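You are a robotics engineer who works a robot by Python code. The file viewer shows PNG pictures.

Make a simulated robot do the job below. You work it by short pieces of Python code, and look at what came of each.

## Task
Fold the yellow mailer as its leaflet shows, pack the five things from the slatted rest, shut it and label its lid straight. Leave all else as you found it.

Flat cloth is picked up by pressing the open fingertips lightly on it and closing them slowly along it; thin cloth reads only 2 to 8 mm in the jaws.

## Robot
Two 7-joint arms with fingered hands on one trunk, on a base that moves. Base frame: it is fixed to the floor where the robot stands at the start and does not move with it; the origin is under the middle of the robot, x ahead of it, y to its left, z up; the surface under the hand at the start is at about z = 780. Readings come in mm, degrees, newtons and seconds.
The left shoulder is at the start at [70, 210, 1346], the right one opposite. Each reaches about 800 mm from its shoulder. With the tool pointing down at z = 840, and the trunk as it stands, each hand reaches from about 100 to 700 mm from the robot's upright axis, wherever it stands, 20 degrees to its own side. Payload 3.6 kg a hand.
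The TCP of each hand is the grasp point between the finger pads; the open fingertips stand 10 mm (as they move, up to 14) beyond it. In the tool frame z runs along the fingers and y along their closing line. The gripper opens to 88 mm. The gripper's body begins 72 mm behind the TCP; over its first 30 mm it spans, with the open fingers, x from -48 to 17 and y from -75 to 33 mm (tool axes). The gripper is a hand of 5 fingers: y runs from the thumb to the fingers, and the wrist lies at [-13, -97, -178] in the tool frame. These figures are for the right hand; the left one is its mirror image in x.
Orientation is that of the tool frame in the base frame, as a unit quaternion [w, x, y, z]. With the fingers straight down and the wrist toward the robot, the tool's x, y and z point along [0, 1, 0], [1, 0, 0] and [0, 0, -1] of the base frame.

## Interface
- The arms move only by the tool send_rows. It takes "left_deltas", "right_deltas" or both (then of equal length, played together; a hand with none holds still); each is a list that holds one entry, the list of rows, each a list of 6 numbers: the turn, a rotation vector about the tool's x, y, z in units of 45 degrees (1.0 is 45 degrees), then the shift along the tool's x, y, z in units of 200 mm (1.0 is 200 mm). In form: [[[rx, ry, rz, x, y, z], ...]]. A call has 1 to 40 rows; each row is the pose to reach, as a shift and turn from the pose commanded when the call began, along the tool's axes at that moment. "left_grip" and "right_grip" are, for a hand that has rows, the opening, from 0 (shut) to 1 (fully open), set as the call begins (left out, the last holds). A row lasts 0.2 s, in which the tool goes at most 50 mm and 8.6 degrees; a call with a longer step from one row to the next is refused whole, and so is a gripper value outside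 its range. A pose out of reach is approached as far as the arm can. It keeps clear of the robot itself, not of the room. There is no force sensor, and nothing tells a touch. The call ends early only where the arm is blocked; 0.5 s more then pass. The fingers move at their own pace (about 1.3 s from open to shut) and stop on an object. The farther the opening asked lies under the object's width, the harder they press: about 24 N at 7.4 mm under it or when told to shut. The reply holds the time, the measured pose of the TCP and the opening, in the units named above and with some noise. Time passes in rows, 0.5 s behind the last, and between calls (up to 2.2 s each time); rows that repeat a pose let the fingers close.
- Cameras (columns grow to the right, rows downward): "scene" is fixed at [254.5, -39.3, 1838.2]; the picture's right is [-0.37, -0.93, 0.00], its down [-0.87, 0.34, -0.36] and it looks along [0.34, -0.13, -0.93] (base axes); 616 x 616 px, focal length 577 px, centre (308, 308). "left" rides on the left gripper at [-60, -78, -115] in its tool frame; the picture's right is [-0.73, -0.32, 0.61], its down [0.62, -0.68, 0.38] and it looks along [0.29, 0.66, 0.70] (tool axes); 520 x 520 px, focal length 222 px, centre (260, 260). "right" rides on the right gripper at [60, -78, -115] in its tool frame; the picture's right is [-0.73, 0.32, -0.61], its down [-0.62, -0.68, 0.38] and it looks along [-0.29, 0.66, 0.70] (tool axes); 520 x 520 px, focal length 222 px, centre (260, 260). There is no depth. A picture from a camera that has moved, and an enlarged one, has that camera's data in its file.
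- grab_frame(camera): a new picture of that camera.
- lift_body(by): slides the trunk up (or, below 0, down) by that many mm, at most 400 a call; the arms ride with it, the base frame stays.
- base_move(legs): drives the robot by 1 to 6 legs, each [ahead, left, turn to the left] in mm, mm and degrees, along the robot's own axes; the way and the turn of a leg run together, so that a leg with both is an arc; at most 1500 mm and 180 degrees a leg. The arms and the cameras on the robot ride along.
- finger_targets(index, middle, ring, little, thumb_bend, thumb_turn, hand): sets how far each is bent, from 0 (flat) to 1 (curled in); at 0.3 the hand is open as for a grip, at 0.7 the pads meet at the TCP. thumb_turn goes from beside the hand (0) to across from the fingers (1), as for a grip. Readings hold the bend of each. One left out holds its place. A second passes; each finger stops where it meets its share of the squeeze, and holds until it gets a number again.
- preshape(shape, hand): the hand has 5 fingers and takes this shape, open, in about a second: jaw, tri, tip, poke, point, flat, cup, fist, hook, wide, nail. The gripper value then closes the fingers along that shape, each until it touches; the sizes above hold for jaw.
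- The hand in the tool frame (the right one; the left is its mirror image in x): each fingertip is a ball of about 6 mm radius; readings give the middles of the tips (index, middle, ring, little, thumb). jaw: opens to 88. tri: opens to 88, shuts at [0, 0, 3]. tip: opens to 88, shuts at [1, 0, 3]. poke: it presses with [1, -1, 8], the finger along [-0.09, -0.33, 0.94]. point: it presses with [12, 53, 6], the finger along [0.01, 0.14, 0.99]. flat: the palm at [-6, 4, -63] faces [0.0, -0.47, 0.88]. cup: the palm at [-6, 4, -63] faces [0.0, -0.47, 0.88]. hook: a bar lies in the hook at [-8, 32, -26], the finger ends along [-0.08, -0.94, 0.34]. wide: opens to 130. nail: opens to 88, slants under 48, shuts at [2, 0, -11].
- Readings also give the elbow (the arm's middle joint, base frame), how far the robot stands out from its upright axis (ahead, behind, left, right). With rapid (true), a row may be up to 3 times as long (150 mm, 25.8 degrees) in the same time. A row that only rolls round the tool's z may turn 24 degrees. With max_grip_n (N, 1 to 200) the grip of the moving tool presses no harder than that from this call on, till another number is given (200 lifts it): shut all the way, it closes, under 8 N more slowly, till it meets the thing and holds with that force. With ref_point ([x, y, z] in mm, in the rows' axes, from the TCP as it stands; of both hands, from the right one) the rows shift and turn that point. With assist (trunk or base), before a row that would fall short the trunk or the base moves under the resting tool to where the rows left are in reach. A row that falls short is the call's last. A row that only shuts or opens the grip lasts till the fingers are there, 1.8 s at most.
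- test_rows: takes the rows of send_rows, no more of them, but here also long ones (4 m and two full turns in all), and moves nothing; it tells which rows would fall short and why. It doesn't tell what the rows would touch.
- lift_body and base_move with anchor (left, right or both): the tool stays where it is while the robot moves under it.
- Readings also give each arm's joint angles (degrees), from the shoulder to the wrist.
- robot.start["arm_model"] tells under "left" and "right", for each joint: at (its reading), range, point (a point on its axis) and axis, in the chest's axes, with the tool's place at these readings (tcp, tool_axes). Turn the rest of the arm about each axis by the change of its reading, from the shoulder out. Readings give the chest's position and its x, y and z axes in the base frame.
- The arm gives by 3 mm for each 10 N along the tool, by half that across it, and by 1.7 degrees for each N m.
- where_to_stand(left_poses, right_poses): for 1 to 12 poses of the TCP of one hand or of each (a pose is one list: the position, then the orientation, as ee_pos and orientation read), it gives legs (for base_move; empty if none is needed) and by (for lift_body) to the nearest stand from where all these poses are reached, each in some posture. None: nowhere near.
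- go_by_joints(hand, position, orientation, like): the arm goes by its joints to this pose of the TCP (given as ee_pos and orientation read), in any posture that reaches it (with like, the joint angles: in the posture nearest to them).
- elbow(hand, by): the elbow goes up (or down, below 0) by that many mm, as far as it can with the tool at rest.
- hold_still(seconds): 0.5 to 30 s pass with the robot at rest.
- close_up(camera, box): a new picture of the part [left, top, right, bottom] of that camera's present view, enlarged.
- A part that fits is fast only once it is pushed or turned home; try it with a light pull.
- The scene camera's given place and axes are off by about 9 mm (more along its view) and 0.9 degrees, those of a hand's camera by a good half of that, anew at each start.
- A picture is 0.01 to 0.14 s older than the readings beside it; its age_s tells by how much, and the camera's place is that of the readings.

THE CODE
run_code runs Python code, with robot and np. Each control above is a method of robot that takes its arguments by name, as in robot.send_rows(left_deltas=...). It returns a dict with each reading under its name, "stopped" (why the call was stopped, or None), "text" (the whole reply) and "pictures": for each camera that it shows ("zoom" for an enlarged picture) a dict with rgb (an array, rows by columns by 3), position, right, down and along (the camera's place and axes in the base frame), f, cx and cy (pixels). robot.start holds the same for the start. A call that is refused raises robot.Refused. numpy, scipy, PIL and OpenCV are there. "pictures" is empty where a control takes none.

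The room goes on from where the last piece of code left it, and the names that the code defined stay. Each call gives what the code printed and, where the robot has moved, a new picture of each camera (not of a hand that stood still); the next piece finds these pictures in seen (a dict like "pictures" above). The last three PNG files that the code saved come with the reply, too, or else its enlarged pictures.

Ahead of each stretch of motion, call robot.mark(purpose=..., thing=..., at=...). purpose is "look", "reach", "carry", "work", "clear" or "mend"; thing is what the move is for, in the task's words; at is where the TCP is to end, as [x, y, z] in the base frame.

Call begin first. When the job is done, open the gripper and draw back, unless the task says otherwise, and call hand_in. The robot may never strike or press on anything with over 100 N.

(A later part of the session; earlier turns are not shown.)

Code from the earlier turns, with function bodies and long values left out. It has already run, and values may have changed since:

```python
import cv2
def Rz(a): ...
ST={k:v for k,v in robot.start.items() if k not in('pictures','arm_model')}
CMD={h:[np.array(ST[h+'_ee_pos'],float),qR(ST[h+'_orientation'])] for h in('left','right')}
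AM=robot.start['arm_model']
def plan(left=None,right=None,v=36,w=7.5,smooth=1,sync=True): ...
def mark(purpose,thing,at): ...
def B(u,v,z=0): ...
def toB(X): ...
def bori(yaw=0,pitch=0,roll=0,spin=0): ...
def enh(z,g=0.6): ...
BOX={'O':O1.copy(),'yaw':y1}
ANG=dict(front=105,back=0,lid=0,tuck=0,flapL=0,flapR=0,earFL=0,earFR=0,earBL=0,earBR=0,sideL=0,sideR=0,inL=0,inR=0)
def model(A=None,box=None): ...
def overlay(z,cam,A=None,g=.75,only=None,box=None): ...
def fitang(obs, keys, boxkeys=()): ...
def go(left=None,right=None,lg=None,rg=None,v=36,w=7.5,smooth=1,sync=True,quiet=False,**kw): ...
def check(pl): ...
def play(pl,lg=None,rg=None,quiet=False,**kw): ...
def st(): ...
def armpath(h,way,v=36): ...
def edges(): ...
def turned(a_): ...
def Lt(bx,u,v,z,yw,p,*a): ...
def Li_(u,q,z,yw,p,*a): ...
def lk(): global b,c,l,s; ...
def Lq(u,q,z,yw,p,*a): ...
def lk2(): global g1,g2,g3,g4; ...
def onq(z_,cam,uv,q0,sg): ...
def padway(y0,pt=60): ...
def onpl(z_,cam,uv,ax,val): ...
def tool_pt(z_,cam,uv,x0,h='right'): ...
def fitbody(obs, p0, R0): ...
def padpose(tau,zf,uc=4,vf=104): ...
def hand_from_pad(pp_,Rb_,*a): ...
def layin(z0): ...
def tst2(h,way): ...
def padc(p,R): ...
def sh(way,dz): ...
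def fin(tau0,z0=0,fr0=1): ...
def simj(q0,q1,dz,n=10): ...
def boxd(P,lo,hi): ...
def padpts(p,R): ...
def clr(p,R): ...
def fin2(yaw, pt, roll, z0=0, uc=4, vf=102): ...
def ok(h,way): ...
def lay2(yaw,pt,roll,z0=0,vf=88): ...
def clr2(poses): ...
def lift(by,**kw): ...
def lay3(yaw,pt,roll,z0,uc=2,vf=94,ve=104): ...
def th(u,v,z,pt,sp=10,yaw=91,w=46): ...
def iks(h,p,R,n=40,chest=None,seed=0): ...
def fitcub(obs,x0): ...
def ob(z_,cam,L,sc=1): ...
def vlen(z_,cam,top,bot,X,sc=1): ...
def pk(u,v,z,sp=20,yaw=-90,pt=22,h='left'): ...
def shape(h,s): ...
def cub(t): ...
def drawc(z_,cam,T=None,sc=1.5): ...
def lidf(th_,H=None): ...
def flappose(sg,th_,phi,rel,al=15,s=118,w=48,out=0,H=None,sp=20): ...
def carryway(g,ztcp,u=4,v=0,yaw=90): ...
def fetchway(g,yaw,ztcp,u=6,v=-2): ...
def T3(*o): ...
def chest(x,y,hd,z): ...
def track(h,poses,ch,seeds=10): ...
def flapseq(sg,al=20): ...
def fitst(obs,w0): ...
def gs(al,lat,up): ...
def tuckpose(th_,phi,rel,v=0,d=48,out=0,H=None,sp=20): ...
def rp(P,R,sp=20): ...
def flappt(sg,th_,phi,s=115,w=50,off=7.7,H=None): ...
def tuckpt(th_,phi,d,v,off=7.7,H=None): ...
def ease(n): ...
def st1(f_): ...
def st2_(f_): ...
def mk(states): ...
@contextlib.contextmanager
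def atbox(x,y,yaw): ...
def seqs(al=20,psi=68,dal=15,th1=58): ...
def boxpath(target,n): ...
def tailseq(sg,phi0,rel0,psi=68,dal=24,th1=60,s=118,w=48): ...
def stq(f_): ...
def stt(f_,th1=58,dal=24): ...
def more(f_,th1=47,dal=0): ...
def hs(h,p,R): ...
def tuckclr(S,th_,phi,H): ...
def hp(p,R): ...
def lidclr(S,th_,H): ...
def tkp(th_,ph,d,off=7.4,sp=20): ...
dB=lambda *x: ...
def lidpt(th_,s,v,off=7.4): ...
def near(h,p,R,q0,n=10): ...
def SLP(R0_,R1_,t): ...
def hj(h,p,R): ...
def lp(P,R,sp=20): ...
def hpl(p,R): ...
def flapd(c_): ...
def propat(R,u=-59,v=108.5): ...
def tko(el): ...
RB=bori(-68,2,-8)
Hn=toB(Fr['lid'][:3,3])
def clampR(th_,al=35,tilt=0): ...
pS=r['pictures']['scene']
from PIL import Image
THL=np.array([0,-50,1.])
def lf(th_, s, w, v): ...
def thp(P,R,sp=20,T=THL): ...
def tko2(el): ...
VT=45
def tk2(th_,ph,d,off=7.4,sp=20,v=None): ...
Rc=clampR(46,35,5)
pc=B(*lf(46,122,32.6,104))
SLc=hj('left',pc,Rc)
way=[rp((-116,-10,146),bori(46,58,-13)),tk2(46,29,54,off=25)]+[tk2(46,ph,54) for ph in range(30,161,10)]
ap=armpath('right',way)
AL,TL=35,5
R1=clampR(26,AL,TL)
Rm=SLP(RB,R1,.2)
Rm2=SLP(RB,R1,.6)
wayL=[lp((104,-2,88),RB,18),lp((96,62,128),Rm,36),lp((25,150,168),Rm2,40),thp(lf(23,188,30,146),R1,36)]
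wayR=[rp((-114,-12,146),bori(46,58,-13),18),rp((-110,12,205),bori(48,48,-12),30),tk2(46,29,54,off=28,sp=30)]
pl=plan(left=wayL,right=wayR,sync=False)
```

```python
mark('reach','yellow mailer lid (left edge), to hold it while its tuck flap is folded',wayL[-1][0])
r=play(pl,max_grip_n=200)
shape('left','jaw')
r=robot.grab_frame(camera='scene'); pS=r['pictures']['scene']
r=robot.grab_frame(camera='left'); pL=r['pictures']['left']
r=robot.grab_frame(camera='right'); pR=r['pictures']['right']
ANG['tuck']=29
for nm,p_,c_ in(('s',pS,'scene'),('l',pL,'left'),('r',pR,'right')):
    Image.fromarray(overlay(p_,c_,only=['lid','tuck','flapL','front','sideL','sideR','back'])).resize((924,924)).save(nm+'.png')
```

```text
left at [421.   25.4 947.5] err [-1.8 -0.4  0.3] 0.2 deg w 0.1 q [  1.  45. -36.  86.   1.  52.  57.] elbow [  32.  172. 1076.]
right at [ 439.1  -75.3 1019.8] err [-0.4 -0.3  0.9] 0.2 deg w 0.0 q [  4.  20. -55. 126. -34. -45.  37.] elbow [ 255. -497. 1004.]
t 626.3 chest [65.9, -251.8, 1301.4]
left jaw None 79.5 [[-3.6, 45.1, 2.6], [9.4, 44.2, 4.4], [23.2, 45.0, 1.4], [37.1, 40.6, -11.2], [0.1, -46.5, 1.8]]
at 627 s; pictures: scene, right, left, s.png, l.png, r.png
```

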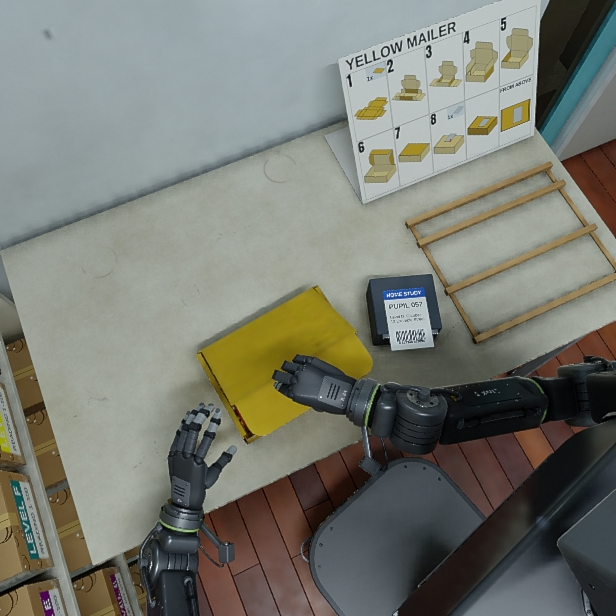

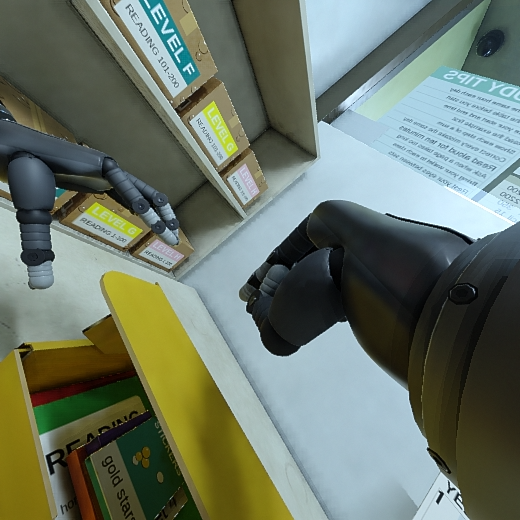

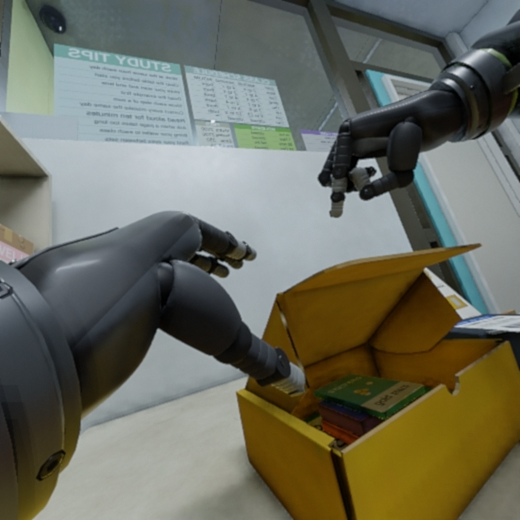

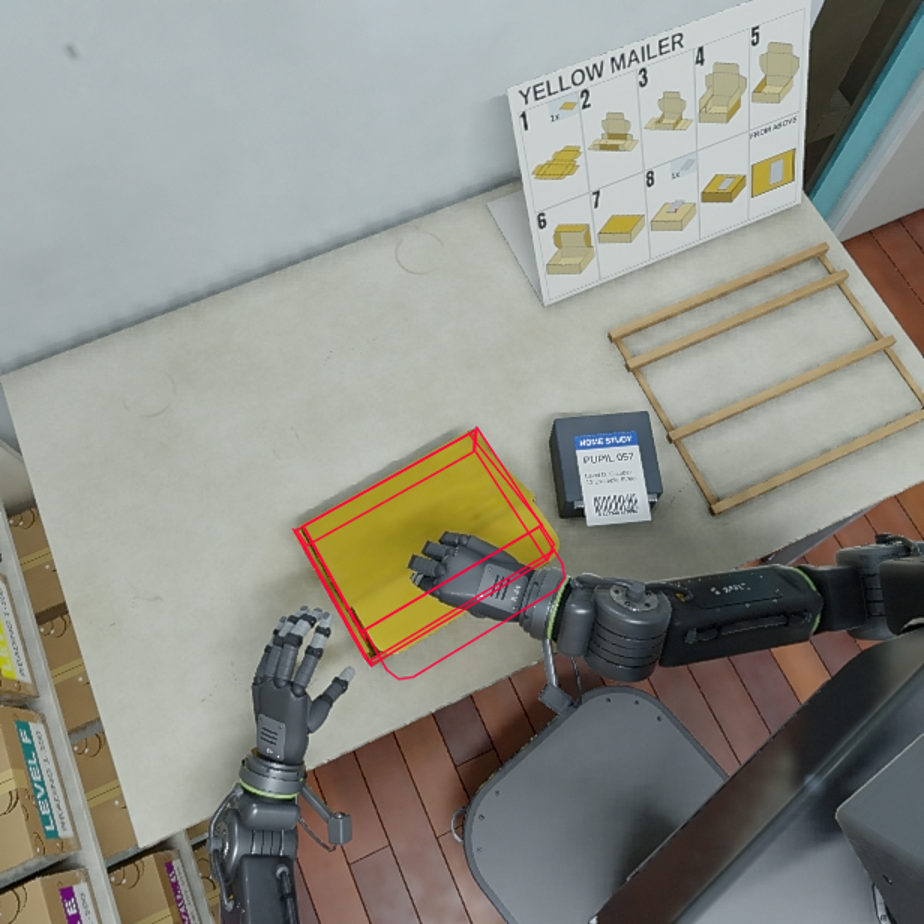

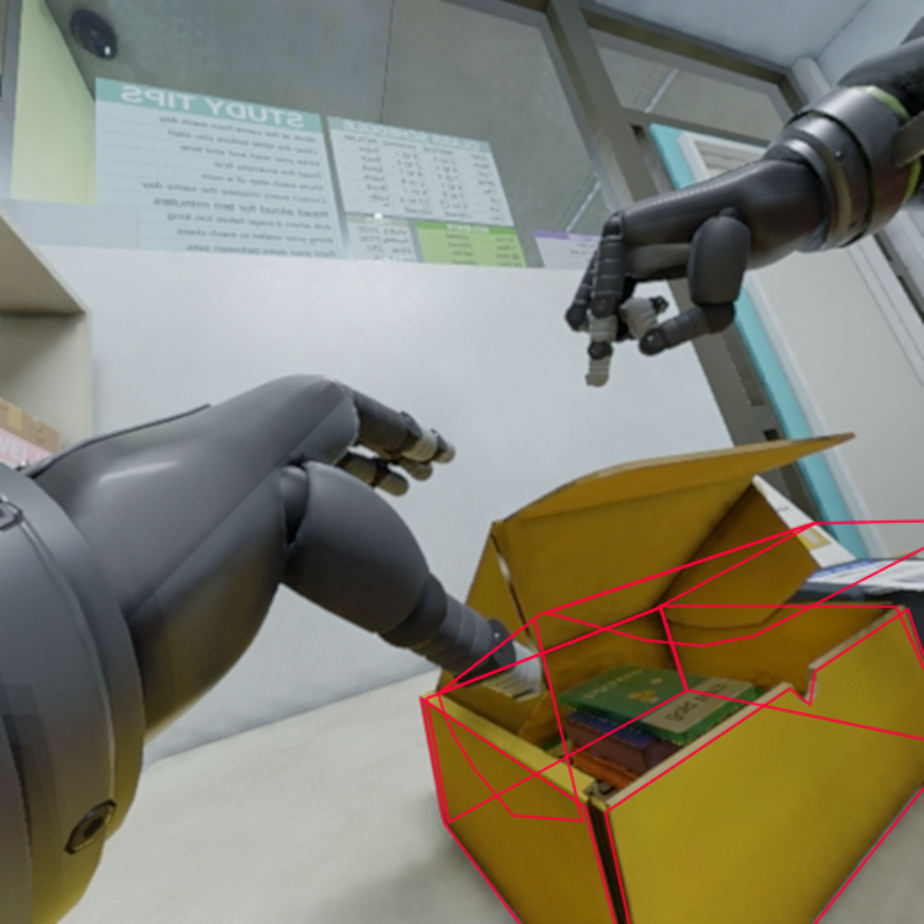

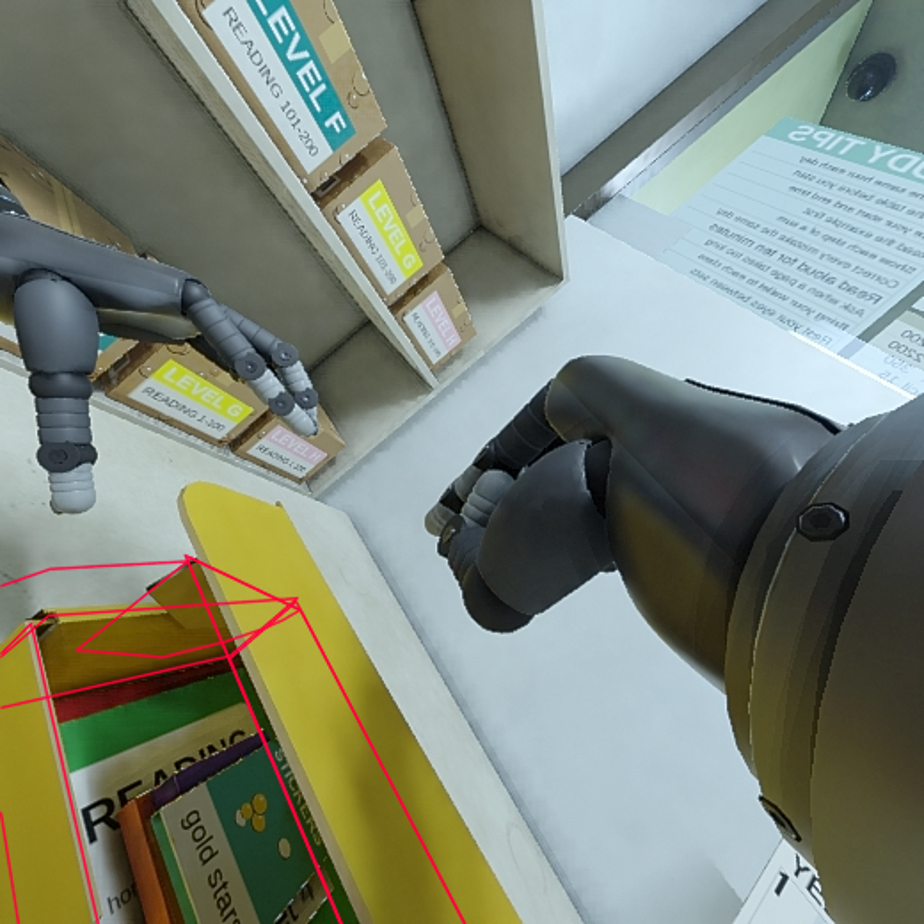

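```python
zl=robot.close_up(camera='left',box=[225,230,485,490])['pictures']['zoom']
zr=robot.close_up(camera='right',box=[0,240,200,440])['pictures']['zoom']
zs=robot.close_up(camera='scene',box=[185,270,385,470])['pictures']['zoom']
for nm,z in(('l',zl),('r',zr),('s',zs)):
    print(z['rgb'].shape); Image.fromarray(enh(z,.6)).resize((924,924),Image.LANCZOS).save(nm+'.png')
```

```text
(520, 520, 3)
(520, 520, 3)
(616, 616, 3)
at 627 s; pictures: l.png, r.png, s.png
```

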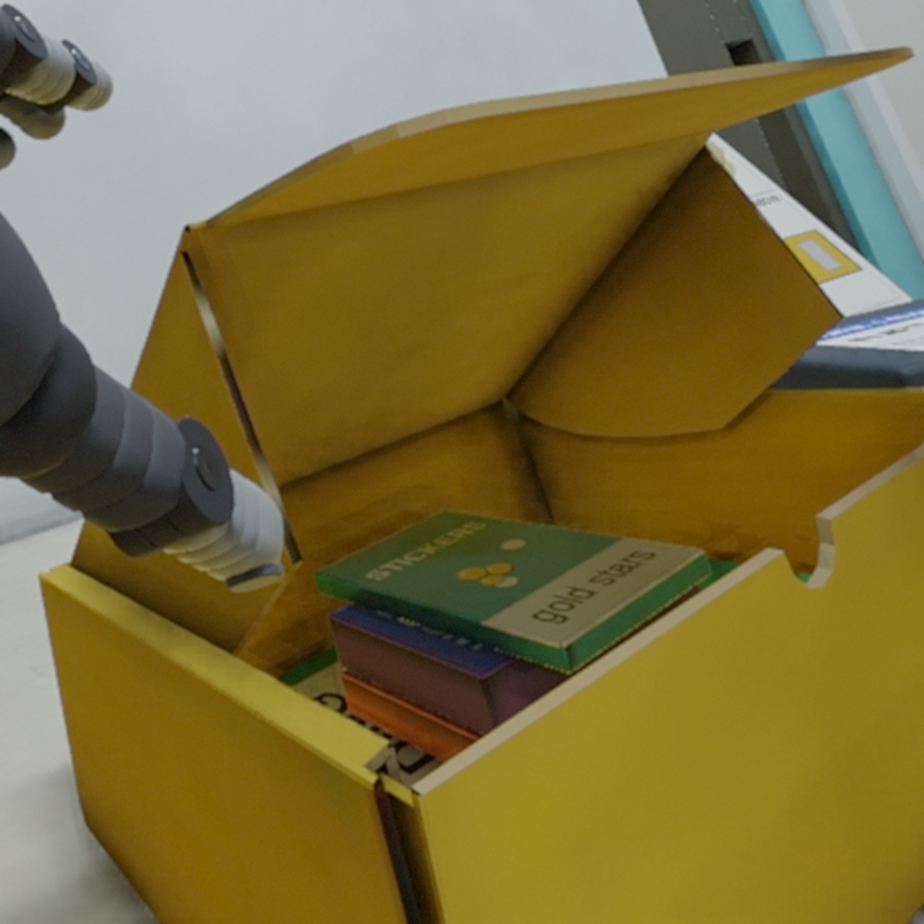

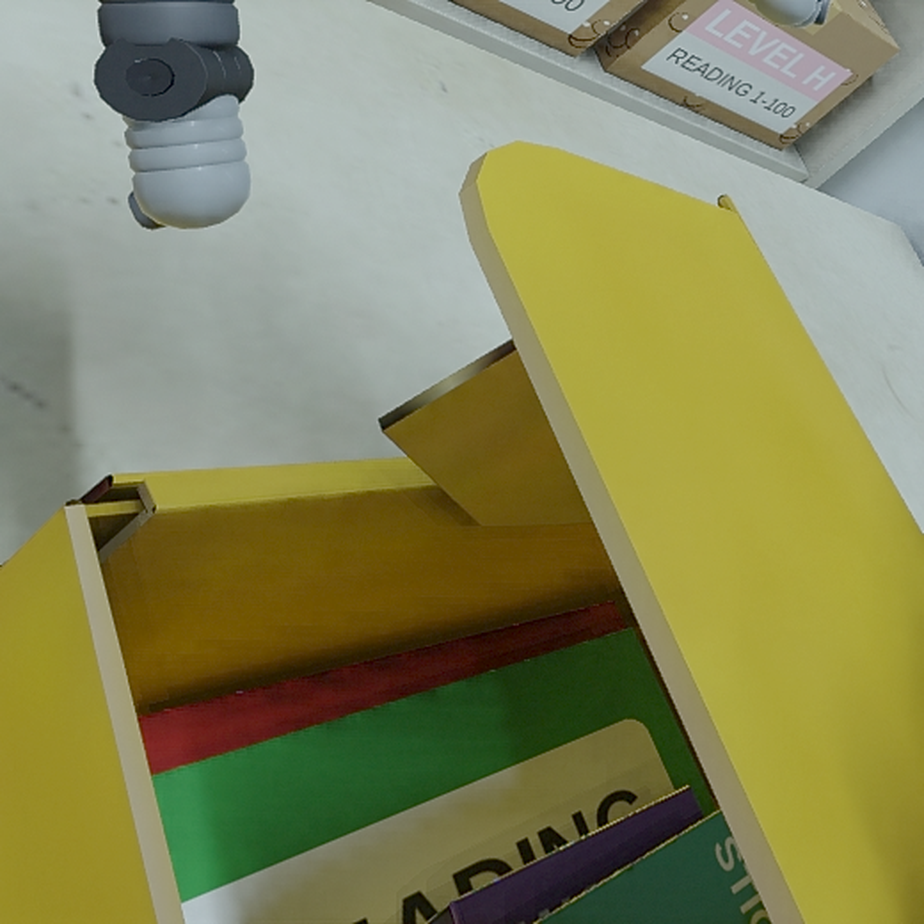

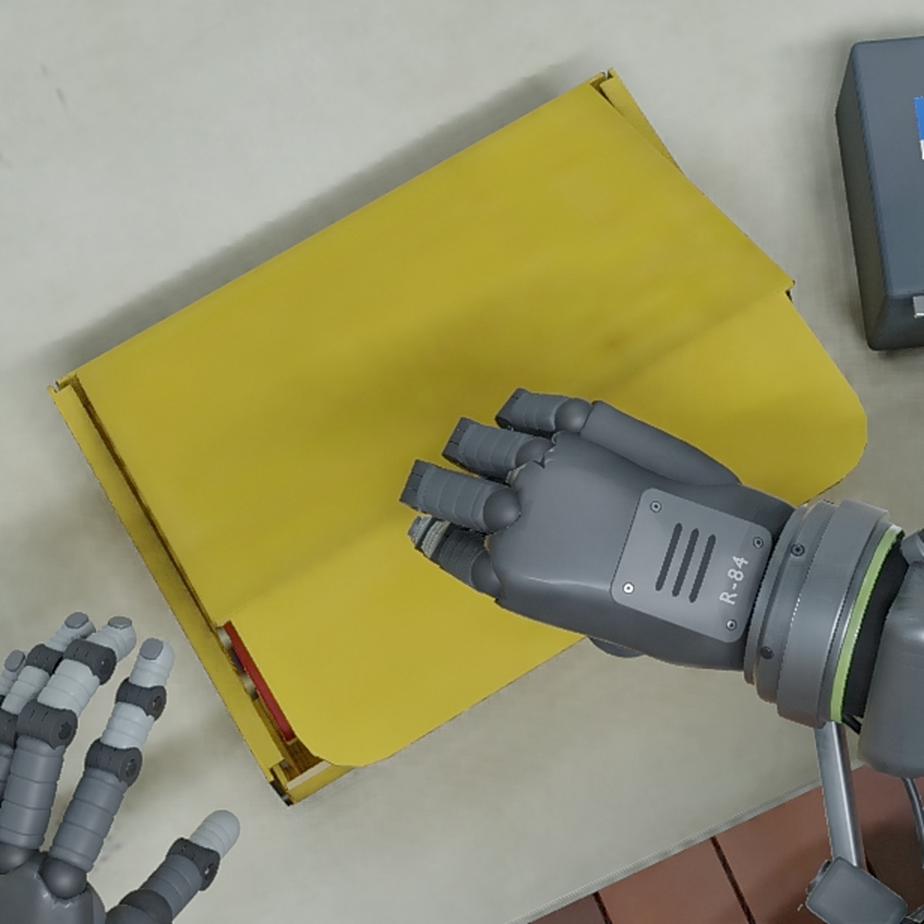

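```python
def P9(z,cam,uv): 
    k=(616 if cam=='scene' else 520)/924; return (z,cam,(uv[0]*k,uv[1]*k))
obs=[P9(zl,'left',(188,229))+('lid',(165,113.5)),P9(zl,'left',(298,563))+('flapL',(66.5,-136)),P9(zl,'left',(843,317))+('flapR',(66.5,136)),
P9(zr,'right',(381,425))+('flapL',(66.5,-136)),P9(zr,'right',(725,200))+('lid',(165,113.5)),
P9(zs,'scene',(795,283))+('lid',(165,-113.5)),P9(zs,'scene',(218,627))+('lid',(165,113.5)),P9(zs,'scene',(76,375))+('lid',(0,113.5)),P9(zs,'scene',(590,80))+('lid',(0,-113.5)),
P9(zr,'right',(520,142))+('tuck',(48,110)),P9(zl,'left',(352,146))+('tuck',(48,110)),P9(zs,'scene',(310,755))+('tuck',(48,110)),P9(zs,'scene',(853,388))+('tuck',(48,-110)),
P9(zl,'left',(415,792))+('front',(75.5,-122)),P9(zr,'right',(72,505))+('front',(75.5,-122))]
ANG['lid']=50
fitang(obs,['lid','tuck','flapL','flapR','back','front'],('x','y','yaw'))
Fr,Po=model()
Hn=toB((Fr['lid']@[0,0,0,1])[:3]); thn=180-ANG['back']-ANG['lid']; print(Hn,thn)
print('flapL',toB(Po['flapL'])); print('tuck',toB(Po['tuck']))
for nm,z,c_ in(('l',zl,'left'),('r',zr,'right'),('s',zs,'scene')):
    Image.fromarray(overlay(z,c_,g=.6,only=['lid','tuck','flapL','flapR','front','sideL','back'])).resize((924,924),Image.LANCZOS).save(nm+'.png')
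```

```text
{'lid': 53.7, 'tuck': 32.4, 'flapL': 86.7, 'flapR': 91.9, 'back': 89.6, 'front': 88.5} {'O': array([ 517.5, -104.5,  782.4]), 'yaw': np.float64(9.868685770191119), 'tilt': 0, 'roll': 0} res [0.8 1.9 1.1 2.4 1.6 2.  1.  4.  4.4 4.  5.  4.2 3.6 1.4 2.7]
[85.5  0.  75. ] 36.66412583463976
flapL [[ 83.9 113.5  76.2]
 [ 74.  114.3  66.2]
 [ 59.8 115.1  60.5]
 [ 30.8 116.1  58.5]
 [-11.1 117.3  64.1]
 [-63.2 117.3 103. ]
 [-42.8 113.5 170.5]]
tuck [[ -46.8 -110.   173.5]
 [ -94.7 -110.   177.1]
 [-108.6 -104.   178.2]
 [-114.6  -90.   178.6]
 [-114.6   90.   178.6]
 [-108.6  104.   178.2]
 [ -94.7  110.   177.1]
 [ -46.8  110.   173.5]]
at 627 s; pictures: l.png, r.png, s.png
```

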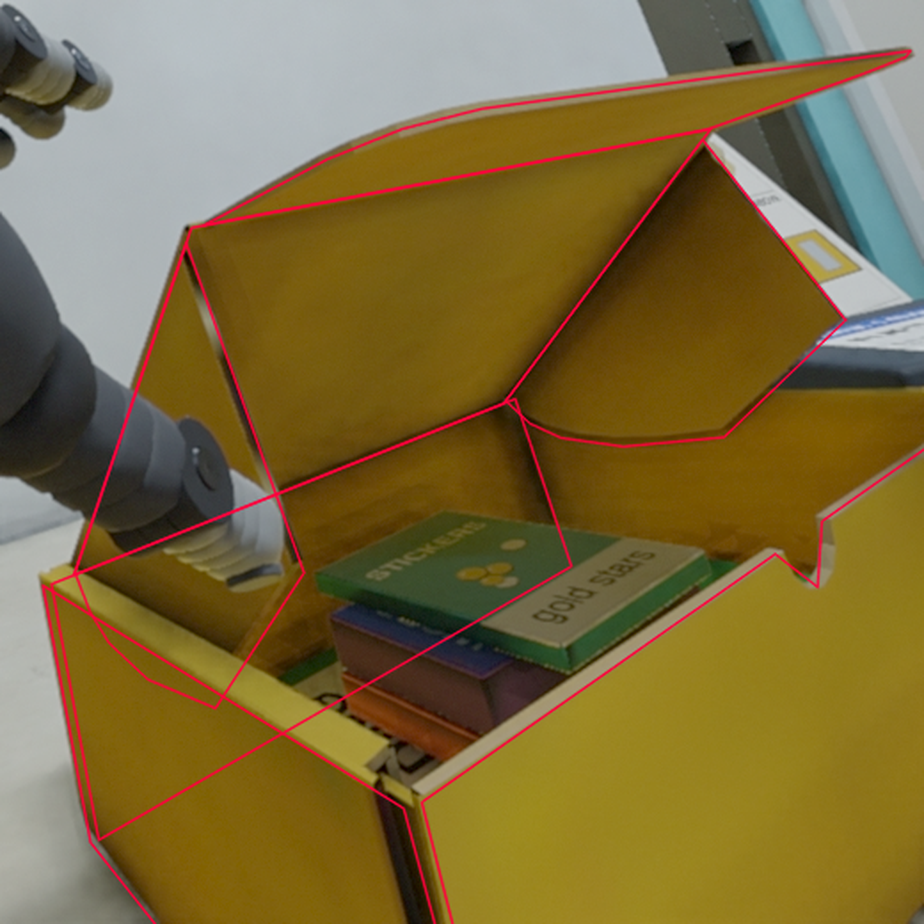

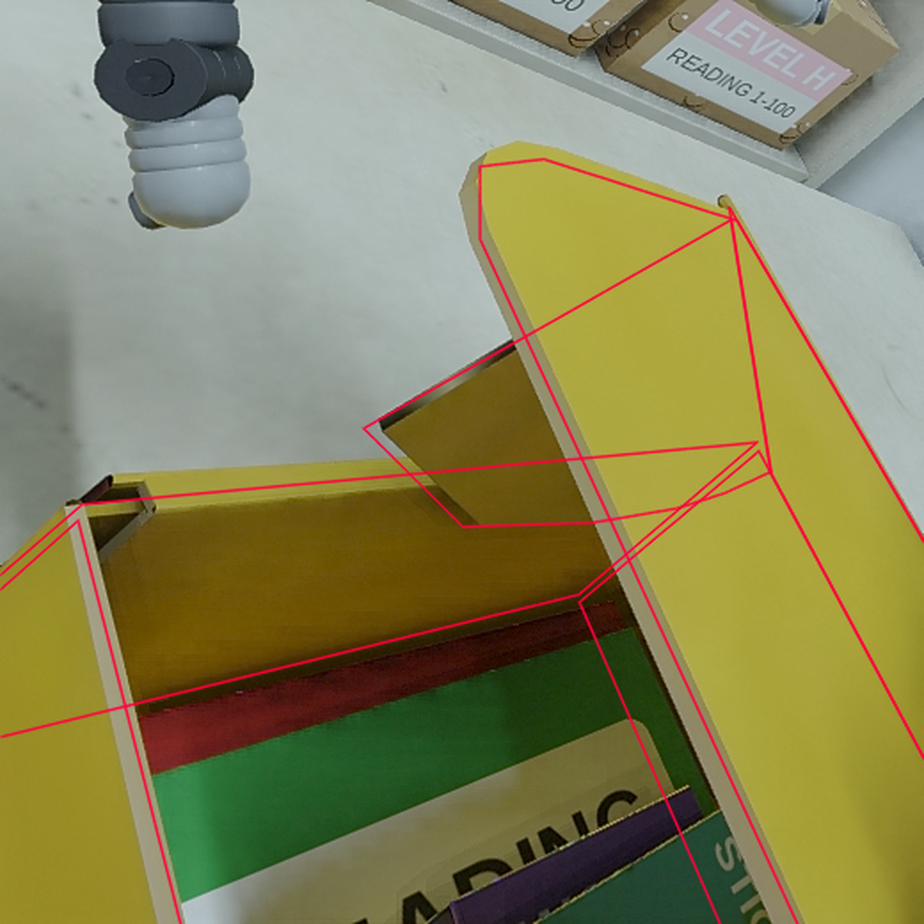

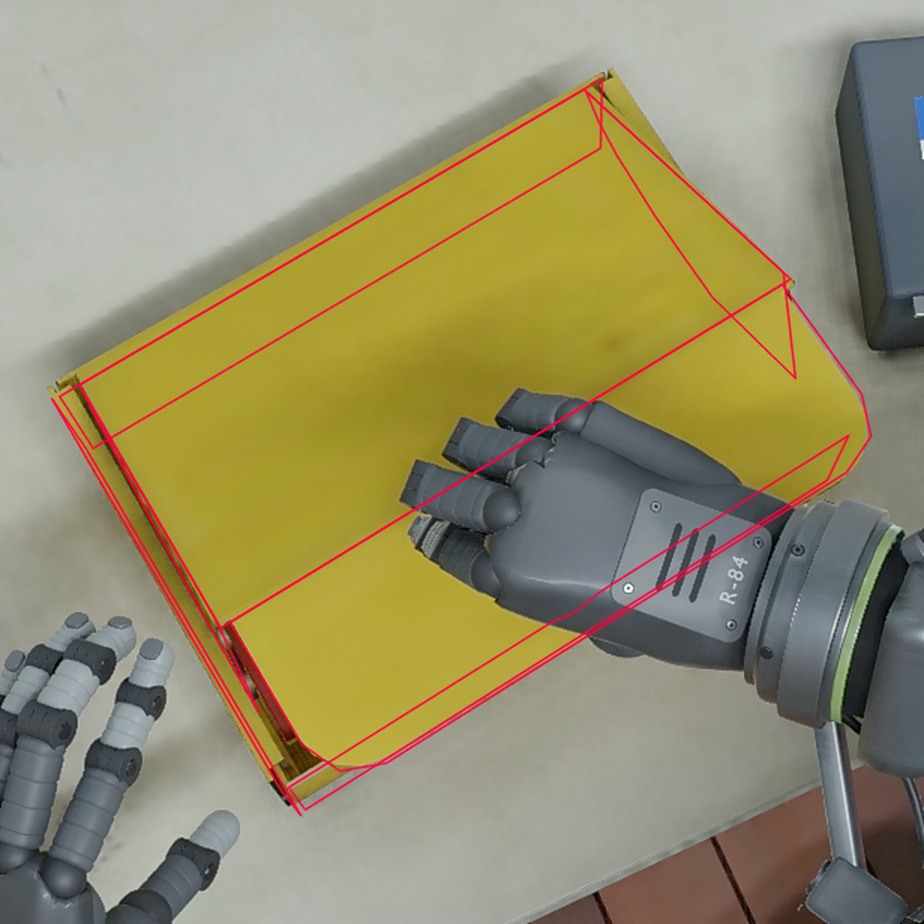

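```python
AL,TL=25,4
Ra=clampR(37,AL,TL); Rc=clampR(46,AL,TL)
zB=Rz(-BOX['yaw'])@Ra[:,2]
Pin=lf(37,127,82.5,104)
print('tip in',Pin,'z dir',zB, 'now thumb',toB(CMD['left'][0]+CMD['left'][1]@THL))
wayL=[thp(Pin-zB*36+[0,0,3],Ra,22),thp(Pin,Ra,12)]
pc=B(*lf(46,119,32.6,104))
print(ok('left',wayL+[(pc,Rc,10)]))
def thumbclr(p,R,th_):
    pts=[toB(p+R@np.array(c_)) for c_ in [(0,-50,1),(0,-49,-8),(0,-48,-18),(-2,-45,-32),(-3,-43,-44)]]; rr=[6.5,7,8.5,9,12]
    FL=np.array([lf(th_,s,w,116) for s,w in [(2,0),(4,14),(12,27),(34,46),(71,66.5),(136,66.5),(160,0)]])
    def fd(c_):
        dd=max(0,-cv2.pointPolygonTest(FL[:,[0,2]].astype(np.float32),(float(c_[0]),float(c_[2])),True)); return np.hypot(dd,max(0,abs(c_[1]-116)-1.2))
    return 'flap',round(min(fd(c_)-r_ for c_,r_ in zip(pts,rr)),1),'wall',round(min(boxd(c_[None],(-88,117,0),(86,126,78))-r_ for c_,r_ in zip(pts,rr)),1),'fing',round(float(-(toB(p+R@[9,50,3.])-Hn)@lidf(th_,Hn)[2]-7.7),1)
for p,R in plan(left=wayL)['left']: print(toB(p+R@THL),thumbclr(p,R,37))
way=[tk2(46,32,54,off=20)]+[tk2(46,ph,54) for ph in range(35,156,10)]
print(ok('right',way))
ap=armpath('right',way)
for x in ap[::1]: print('   ',x[0].round(0),round(x[1],1),round(x[2],1),x[3].round(0),x[4].round(0))
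Image.fromarray(pS['rgb'][:50,:50]).save('s.png')
```

```text
tip in [-65.5 104.   85.5] z dir [ 0.3 -0.9 -0.3] now thumb [-94.5 147.9 120.8]
OK
[-89.7 144.7 115. ] ('flap', np.float64(33.3), 'wall', np.float64(35.0), 'fing', 19.1)
[-80.  138.6 103.9] ('flap', np.float64(20.8), 'wall', np.float64(22.3), 'fing', 15.7)
[-74.  130.   96.8] ('flap', np.float64(11.7), 'wall', np.float64(12.8), 'fing', 13.3)
[-70.6 119.6  92.3] ('flap', np.float64(7.4), 'wall', np.float64(7.8), 'fing', 11.8)
[-67.2 109.2  87.8] ('flap', np.float64(6.5), 'wall', np.float64(6.0), 'fing', 10.2)
[-65.5 104.   85.5] ('flap', np.float64(4.8), 'wall', np.float64(5.1), 'fing', 9.4)
OK
    [  2.  20. -55. 125. -36. -41.  39.] 0.0 0.0 [ 249. -503. 1007.] [ 311. -225. 1073.]
    [ -1.  20. -54. 122. -42. -36.  43.] 0.0 0.0 [ 232. -508. 1006.] [ 306. -228. 1051.]
    [ -8.  17. -49. 117. -56. -25.  52.] 0.0 0.0 [ 196. -504. 1002.] [ 301. -232. 1019.]
    [-17.   8. -38. 110. -96.  -9.  84.] 0.0 0.0 [ 138. -475. 1002.] [ 298. -231.  982.]
    [  -7.   15.  -51.  101. -113.  -29.  110.] 0.0 0.0 [ 198. -493. 1000.] [ 298. -224.  944.]
    [  -2.   15.  -55.   92. -120.  -40.  120.] 0.0 0.0 [ 218. -480.  999.] [ 304. -214.  914.]
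    [   1.   12.  -56.   84. -123.  -47.  125.] 0.0 0.0 [ 229. -462.  997.] [ 313. -201.  894.]
    [   5.    9.  -58.   75. -127.  -56.  130.] 0.0 0.0 [ 242. -440.  997.] [ 326. -188.  874.]
    [   7.    7.  -58.   70. -128.  -60.  134.] 0.0 0.0 [ 248. -427.  998.] [ 332. -181.  863.]
at 627 s; pictures: scene, s.png
```

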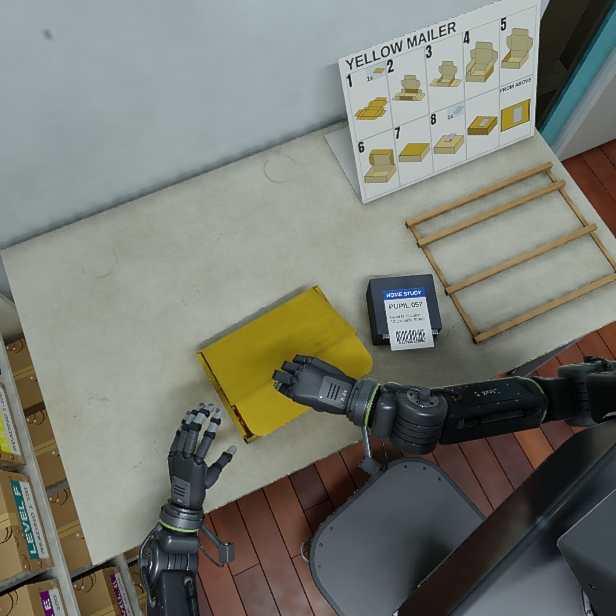

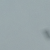

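```python
mark('reach','yellow mailer lid (left edge with its side flap)',wayL[-1][0])
r=go(left=wayL,lg=1.0)
print(ST['left_fingertips'])
zl=robot.close_up(camera='left',box=[160,160,420,420])['pictures']['zoom']
zr=robot.close_up(camera='right',box=[0,220,220,440])['pictures']['zoom']
for nm,z,c_ in(('l',zl,'left'),('r',zr,'right')):
    Image.fromarray(overlay(z,c_,g=.6,only=['lid','flapL'])).resize((924,924),Image.LANCZOS).save(nm+'.png')
```

```text
left at [466.1 -10.4 907.1] err [ 0.1 -0.2 -0.1] 0.2 deg w 81.7 q [ 14.  35. -47.  68.  -2.  56.  71.] elbow [  96.  144. 1053.]
t 629.5 chest [66.2, -251.9, 1301.4]
[[-4.8, 48.5, 3.3], [8.3, 49.9, 3.9], [23.1, 50.0, -0.4], [35.9, 48.4, -15.3], [-0.4, -50.7, 0.7]]
at 630 s; pictures: scene, left, l.png, r.png
```

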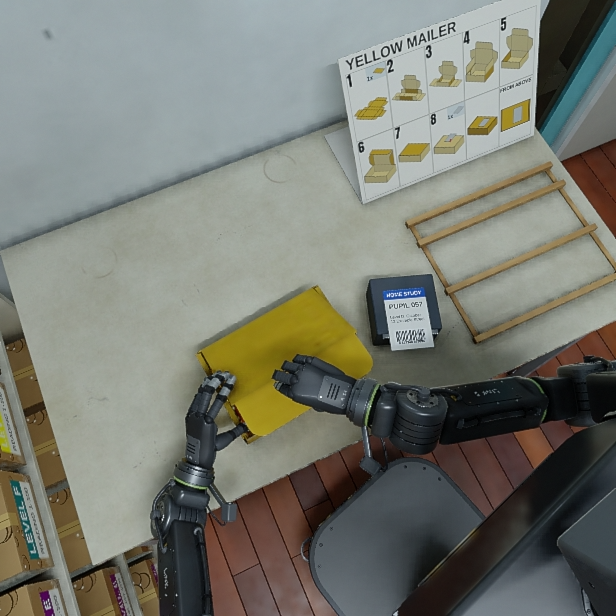

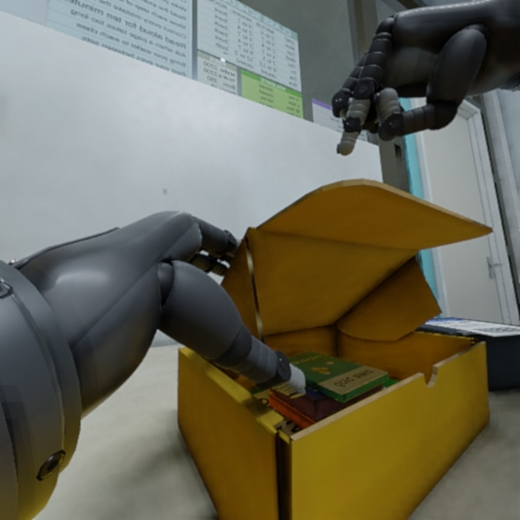

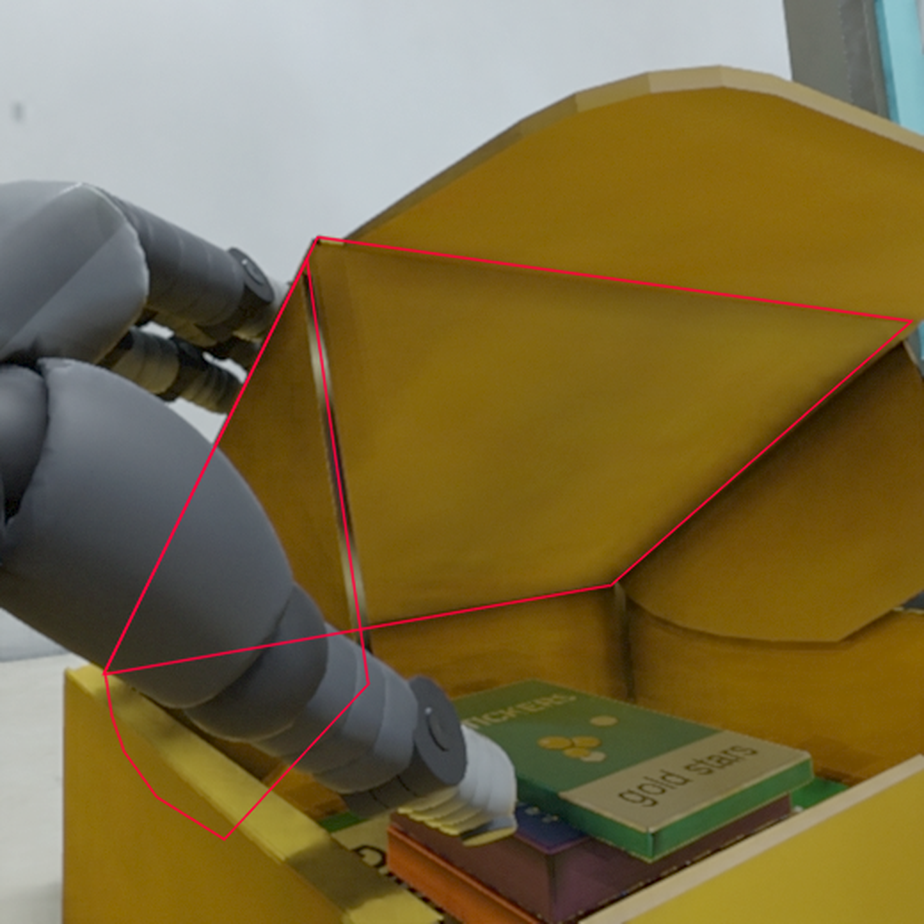

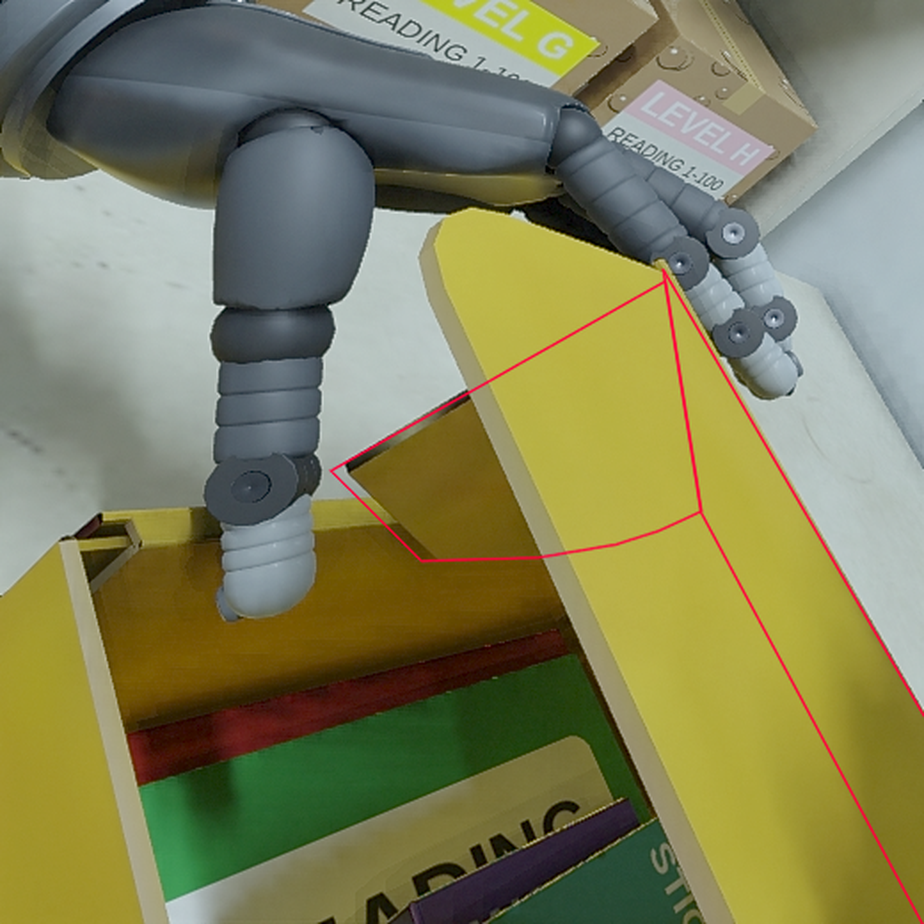

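```python
w1=[thp(lf(39.5,118,81,104),clampR(39.5,AL,TL),7),thp(lf(43,114,81.5,104),clampR(43,AL,TL),9),(B(*lf(46,115,32.6,104)),Rc,9)]
pl=plan(left=w1)
for p,R in pl['left']: print(toB(p+R@THL),thumbclr(p,R,37)[2:4])
mark('work','yellow mailer lid: lift it a little and hold it',w1[-1][0])
r=go(left=w1)
r=play({'left':[tuple(CMD['left'])]*2},lg=0.55,max_grip_n=12)
print(ST['left_fingertips'],ST['left_width'])
zl=robot.close_up(camera='left',box=[160,160,420,420])['pictures']['zoom']
zr=robot.close_up(camera='right',box=[0,200,240,440])['pictures']['zoom']
ANG['lid']=180-ANG['back']-46
for nm,z,c_ in(('l',zl,'left'),('r',zr,'right')):
    Image.fromarray(overlay(z,c_,g=.6,only=['lid','flapL','tuck'])).resize((924,924),Image.LANCZOS).save(nm+'.png')
```

```text
[-62.7 104.   86.2] ('wall', np.float64(5.8))
[-57.1 104.   88.4] ('wall', np.float64(7.9))
[-54.  104.9  95.9] ('wall', np.float64(15.1))
[-54.5 106.3 101.1] ('wall', np.float64(19.0))
left at [482.1  -6.7 917.2] err [-0.1 -1.6 -0.3] 0.2 deg w 81.8 q [ 17.  39. -50.  73.  -2.  47.  80.] elbow [  98.  160. 1064.]
t 631.5 chest [66.3, -251.8, 1301.4]
left at [482.4  -6.6 917.7] err [ 0.2 -1.5  0.2] 0.4 deg w 70.2 q [ 17.  38. -50.  73.  -2.  47.  80.] elbow [  98.  160. 1064.]
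t 632.9 chest [66.3, -252.0, 1301.4]
[[-5.3, 37.5, 4.7], [9.1, 37.7, 3.0], [22.4, 37.7, 0.1], [34.7, 36.0, -11.3], [-1.4, -39.2, 4.4]] 70.2
at 633 s; pictures: scene, left, l.png, r.png
```

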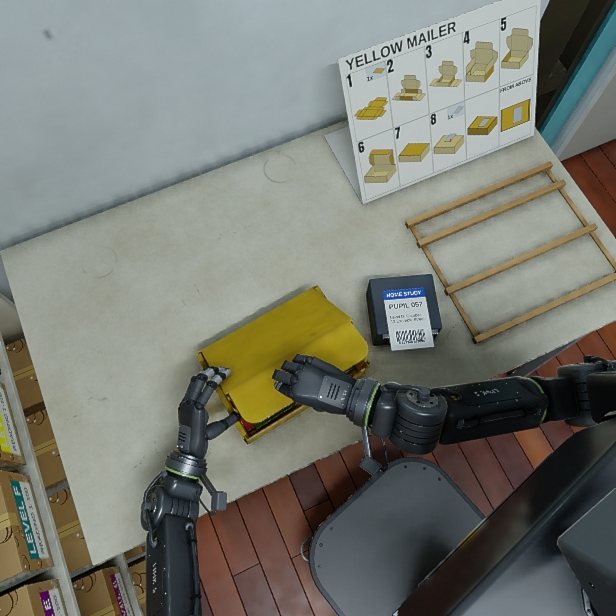

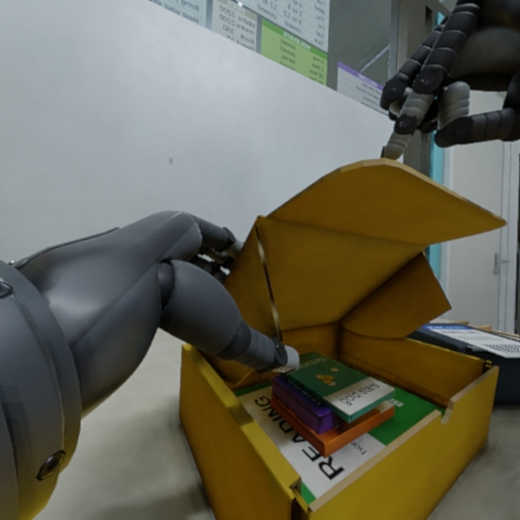

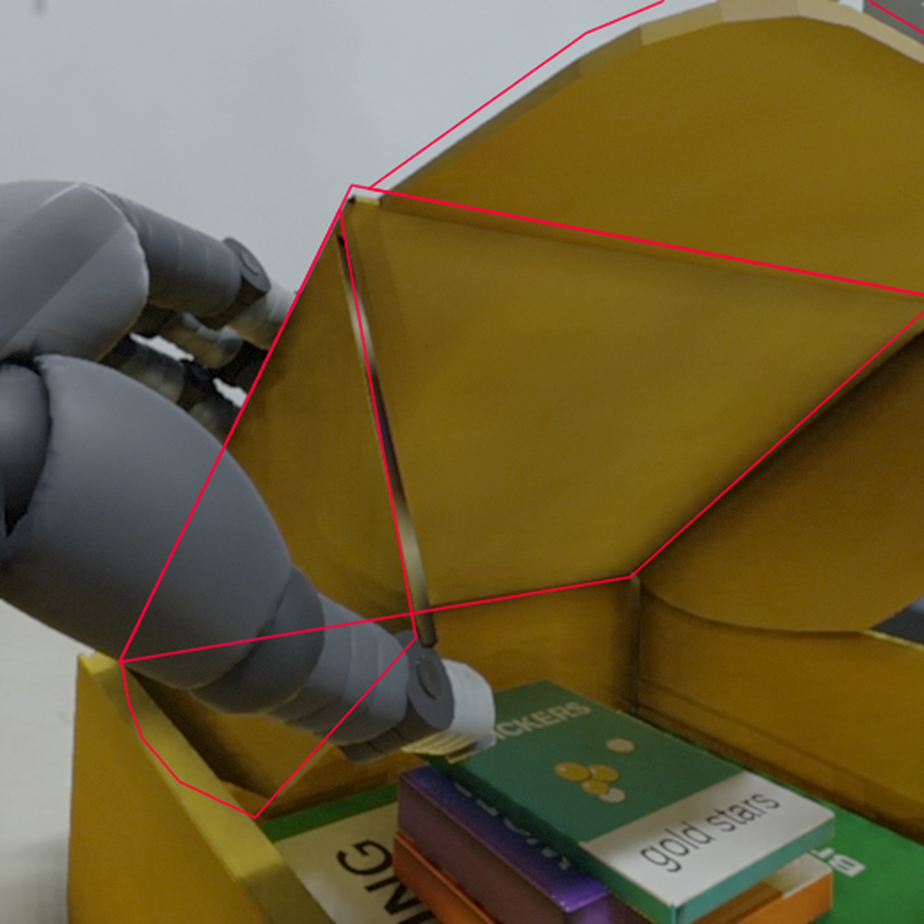

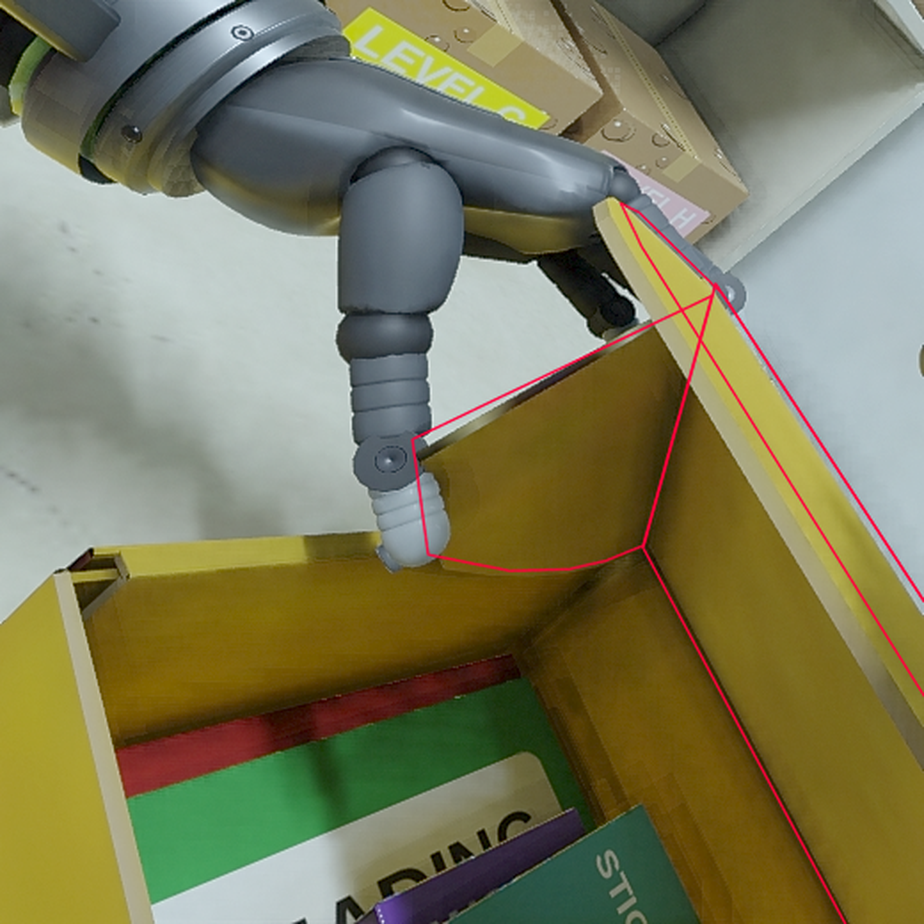

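```python
thn=45.2; ANG['lid']=180-ANG['back']-thn
way=[tk2(thn,33,54,off=9,sp=14)]+[tk2(thn,ph,54,sp=11) for ph in range(40,111,10)]
mark('work','yellow mailer lid: fold its tuck flap',way[-1][0])
r=go(right=way)
ANG['tuck']=110
zl=robot.close_up(camera='left',box=[180,130,520,470])['pictures']['zoom']
zr=robot.grab_frame(camera='right')['pictures']['right']
for nm,z,c_ in(('l',zl,'left'),('r',zr,'right')):
    Image.fromarray(overlay(z,c_,g=.6,only=['lid','flapL','tuck','front'])).resize((924,924),Image.LANCZOS).save(nm+'.png')
print(ST['left_width'],ST['left_ee_pos'],ST['right_fingertips'][0])
```

```text
right at [448.  -74.6 926.7] err [-1.  -0.2 -0.8] 0.4 deg w 0.0 q [  -2.   15.  -55.   92. -121.  -40.  121.] elbow [ 215. -483. 1002.]
t 635.6 chest [66.3, -252.1, 1301.3]
68.8 [483.1, -6.6, 916.3] [2.9, 0.4, 1.4]
at 636 s; pictures: scene, right, l.png, r.png
```

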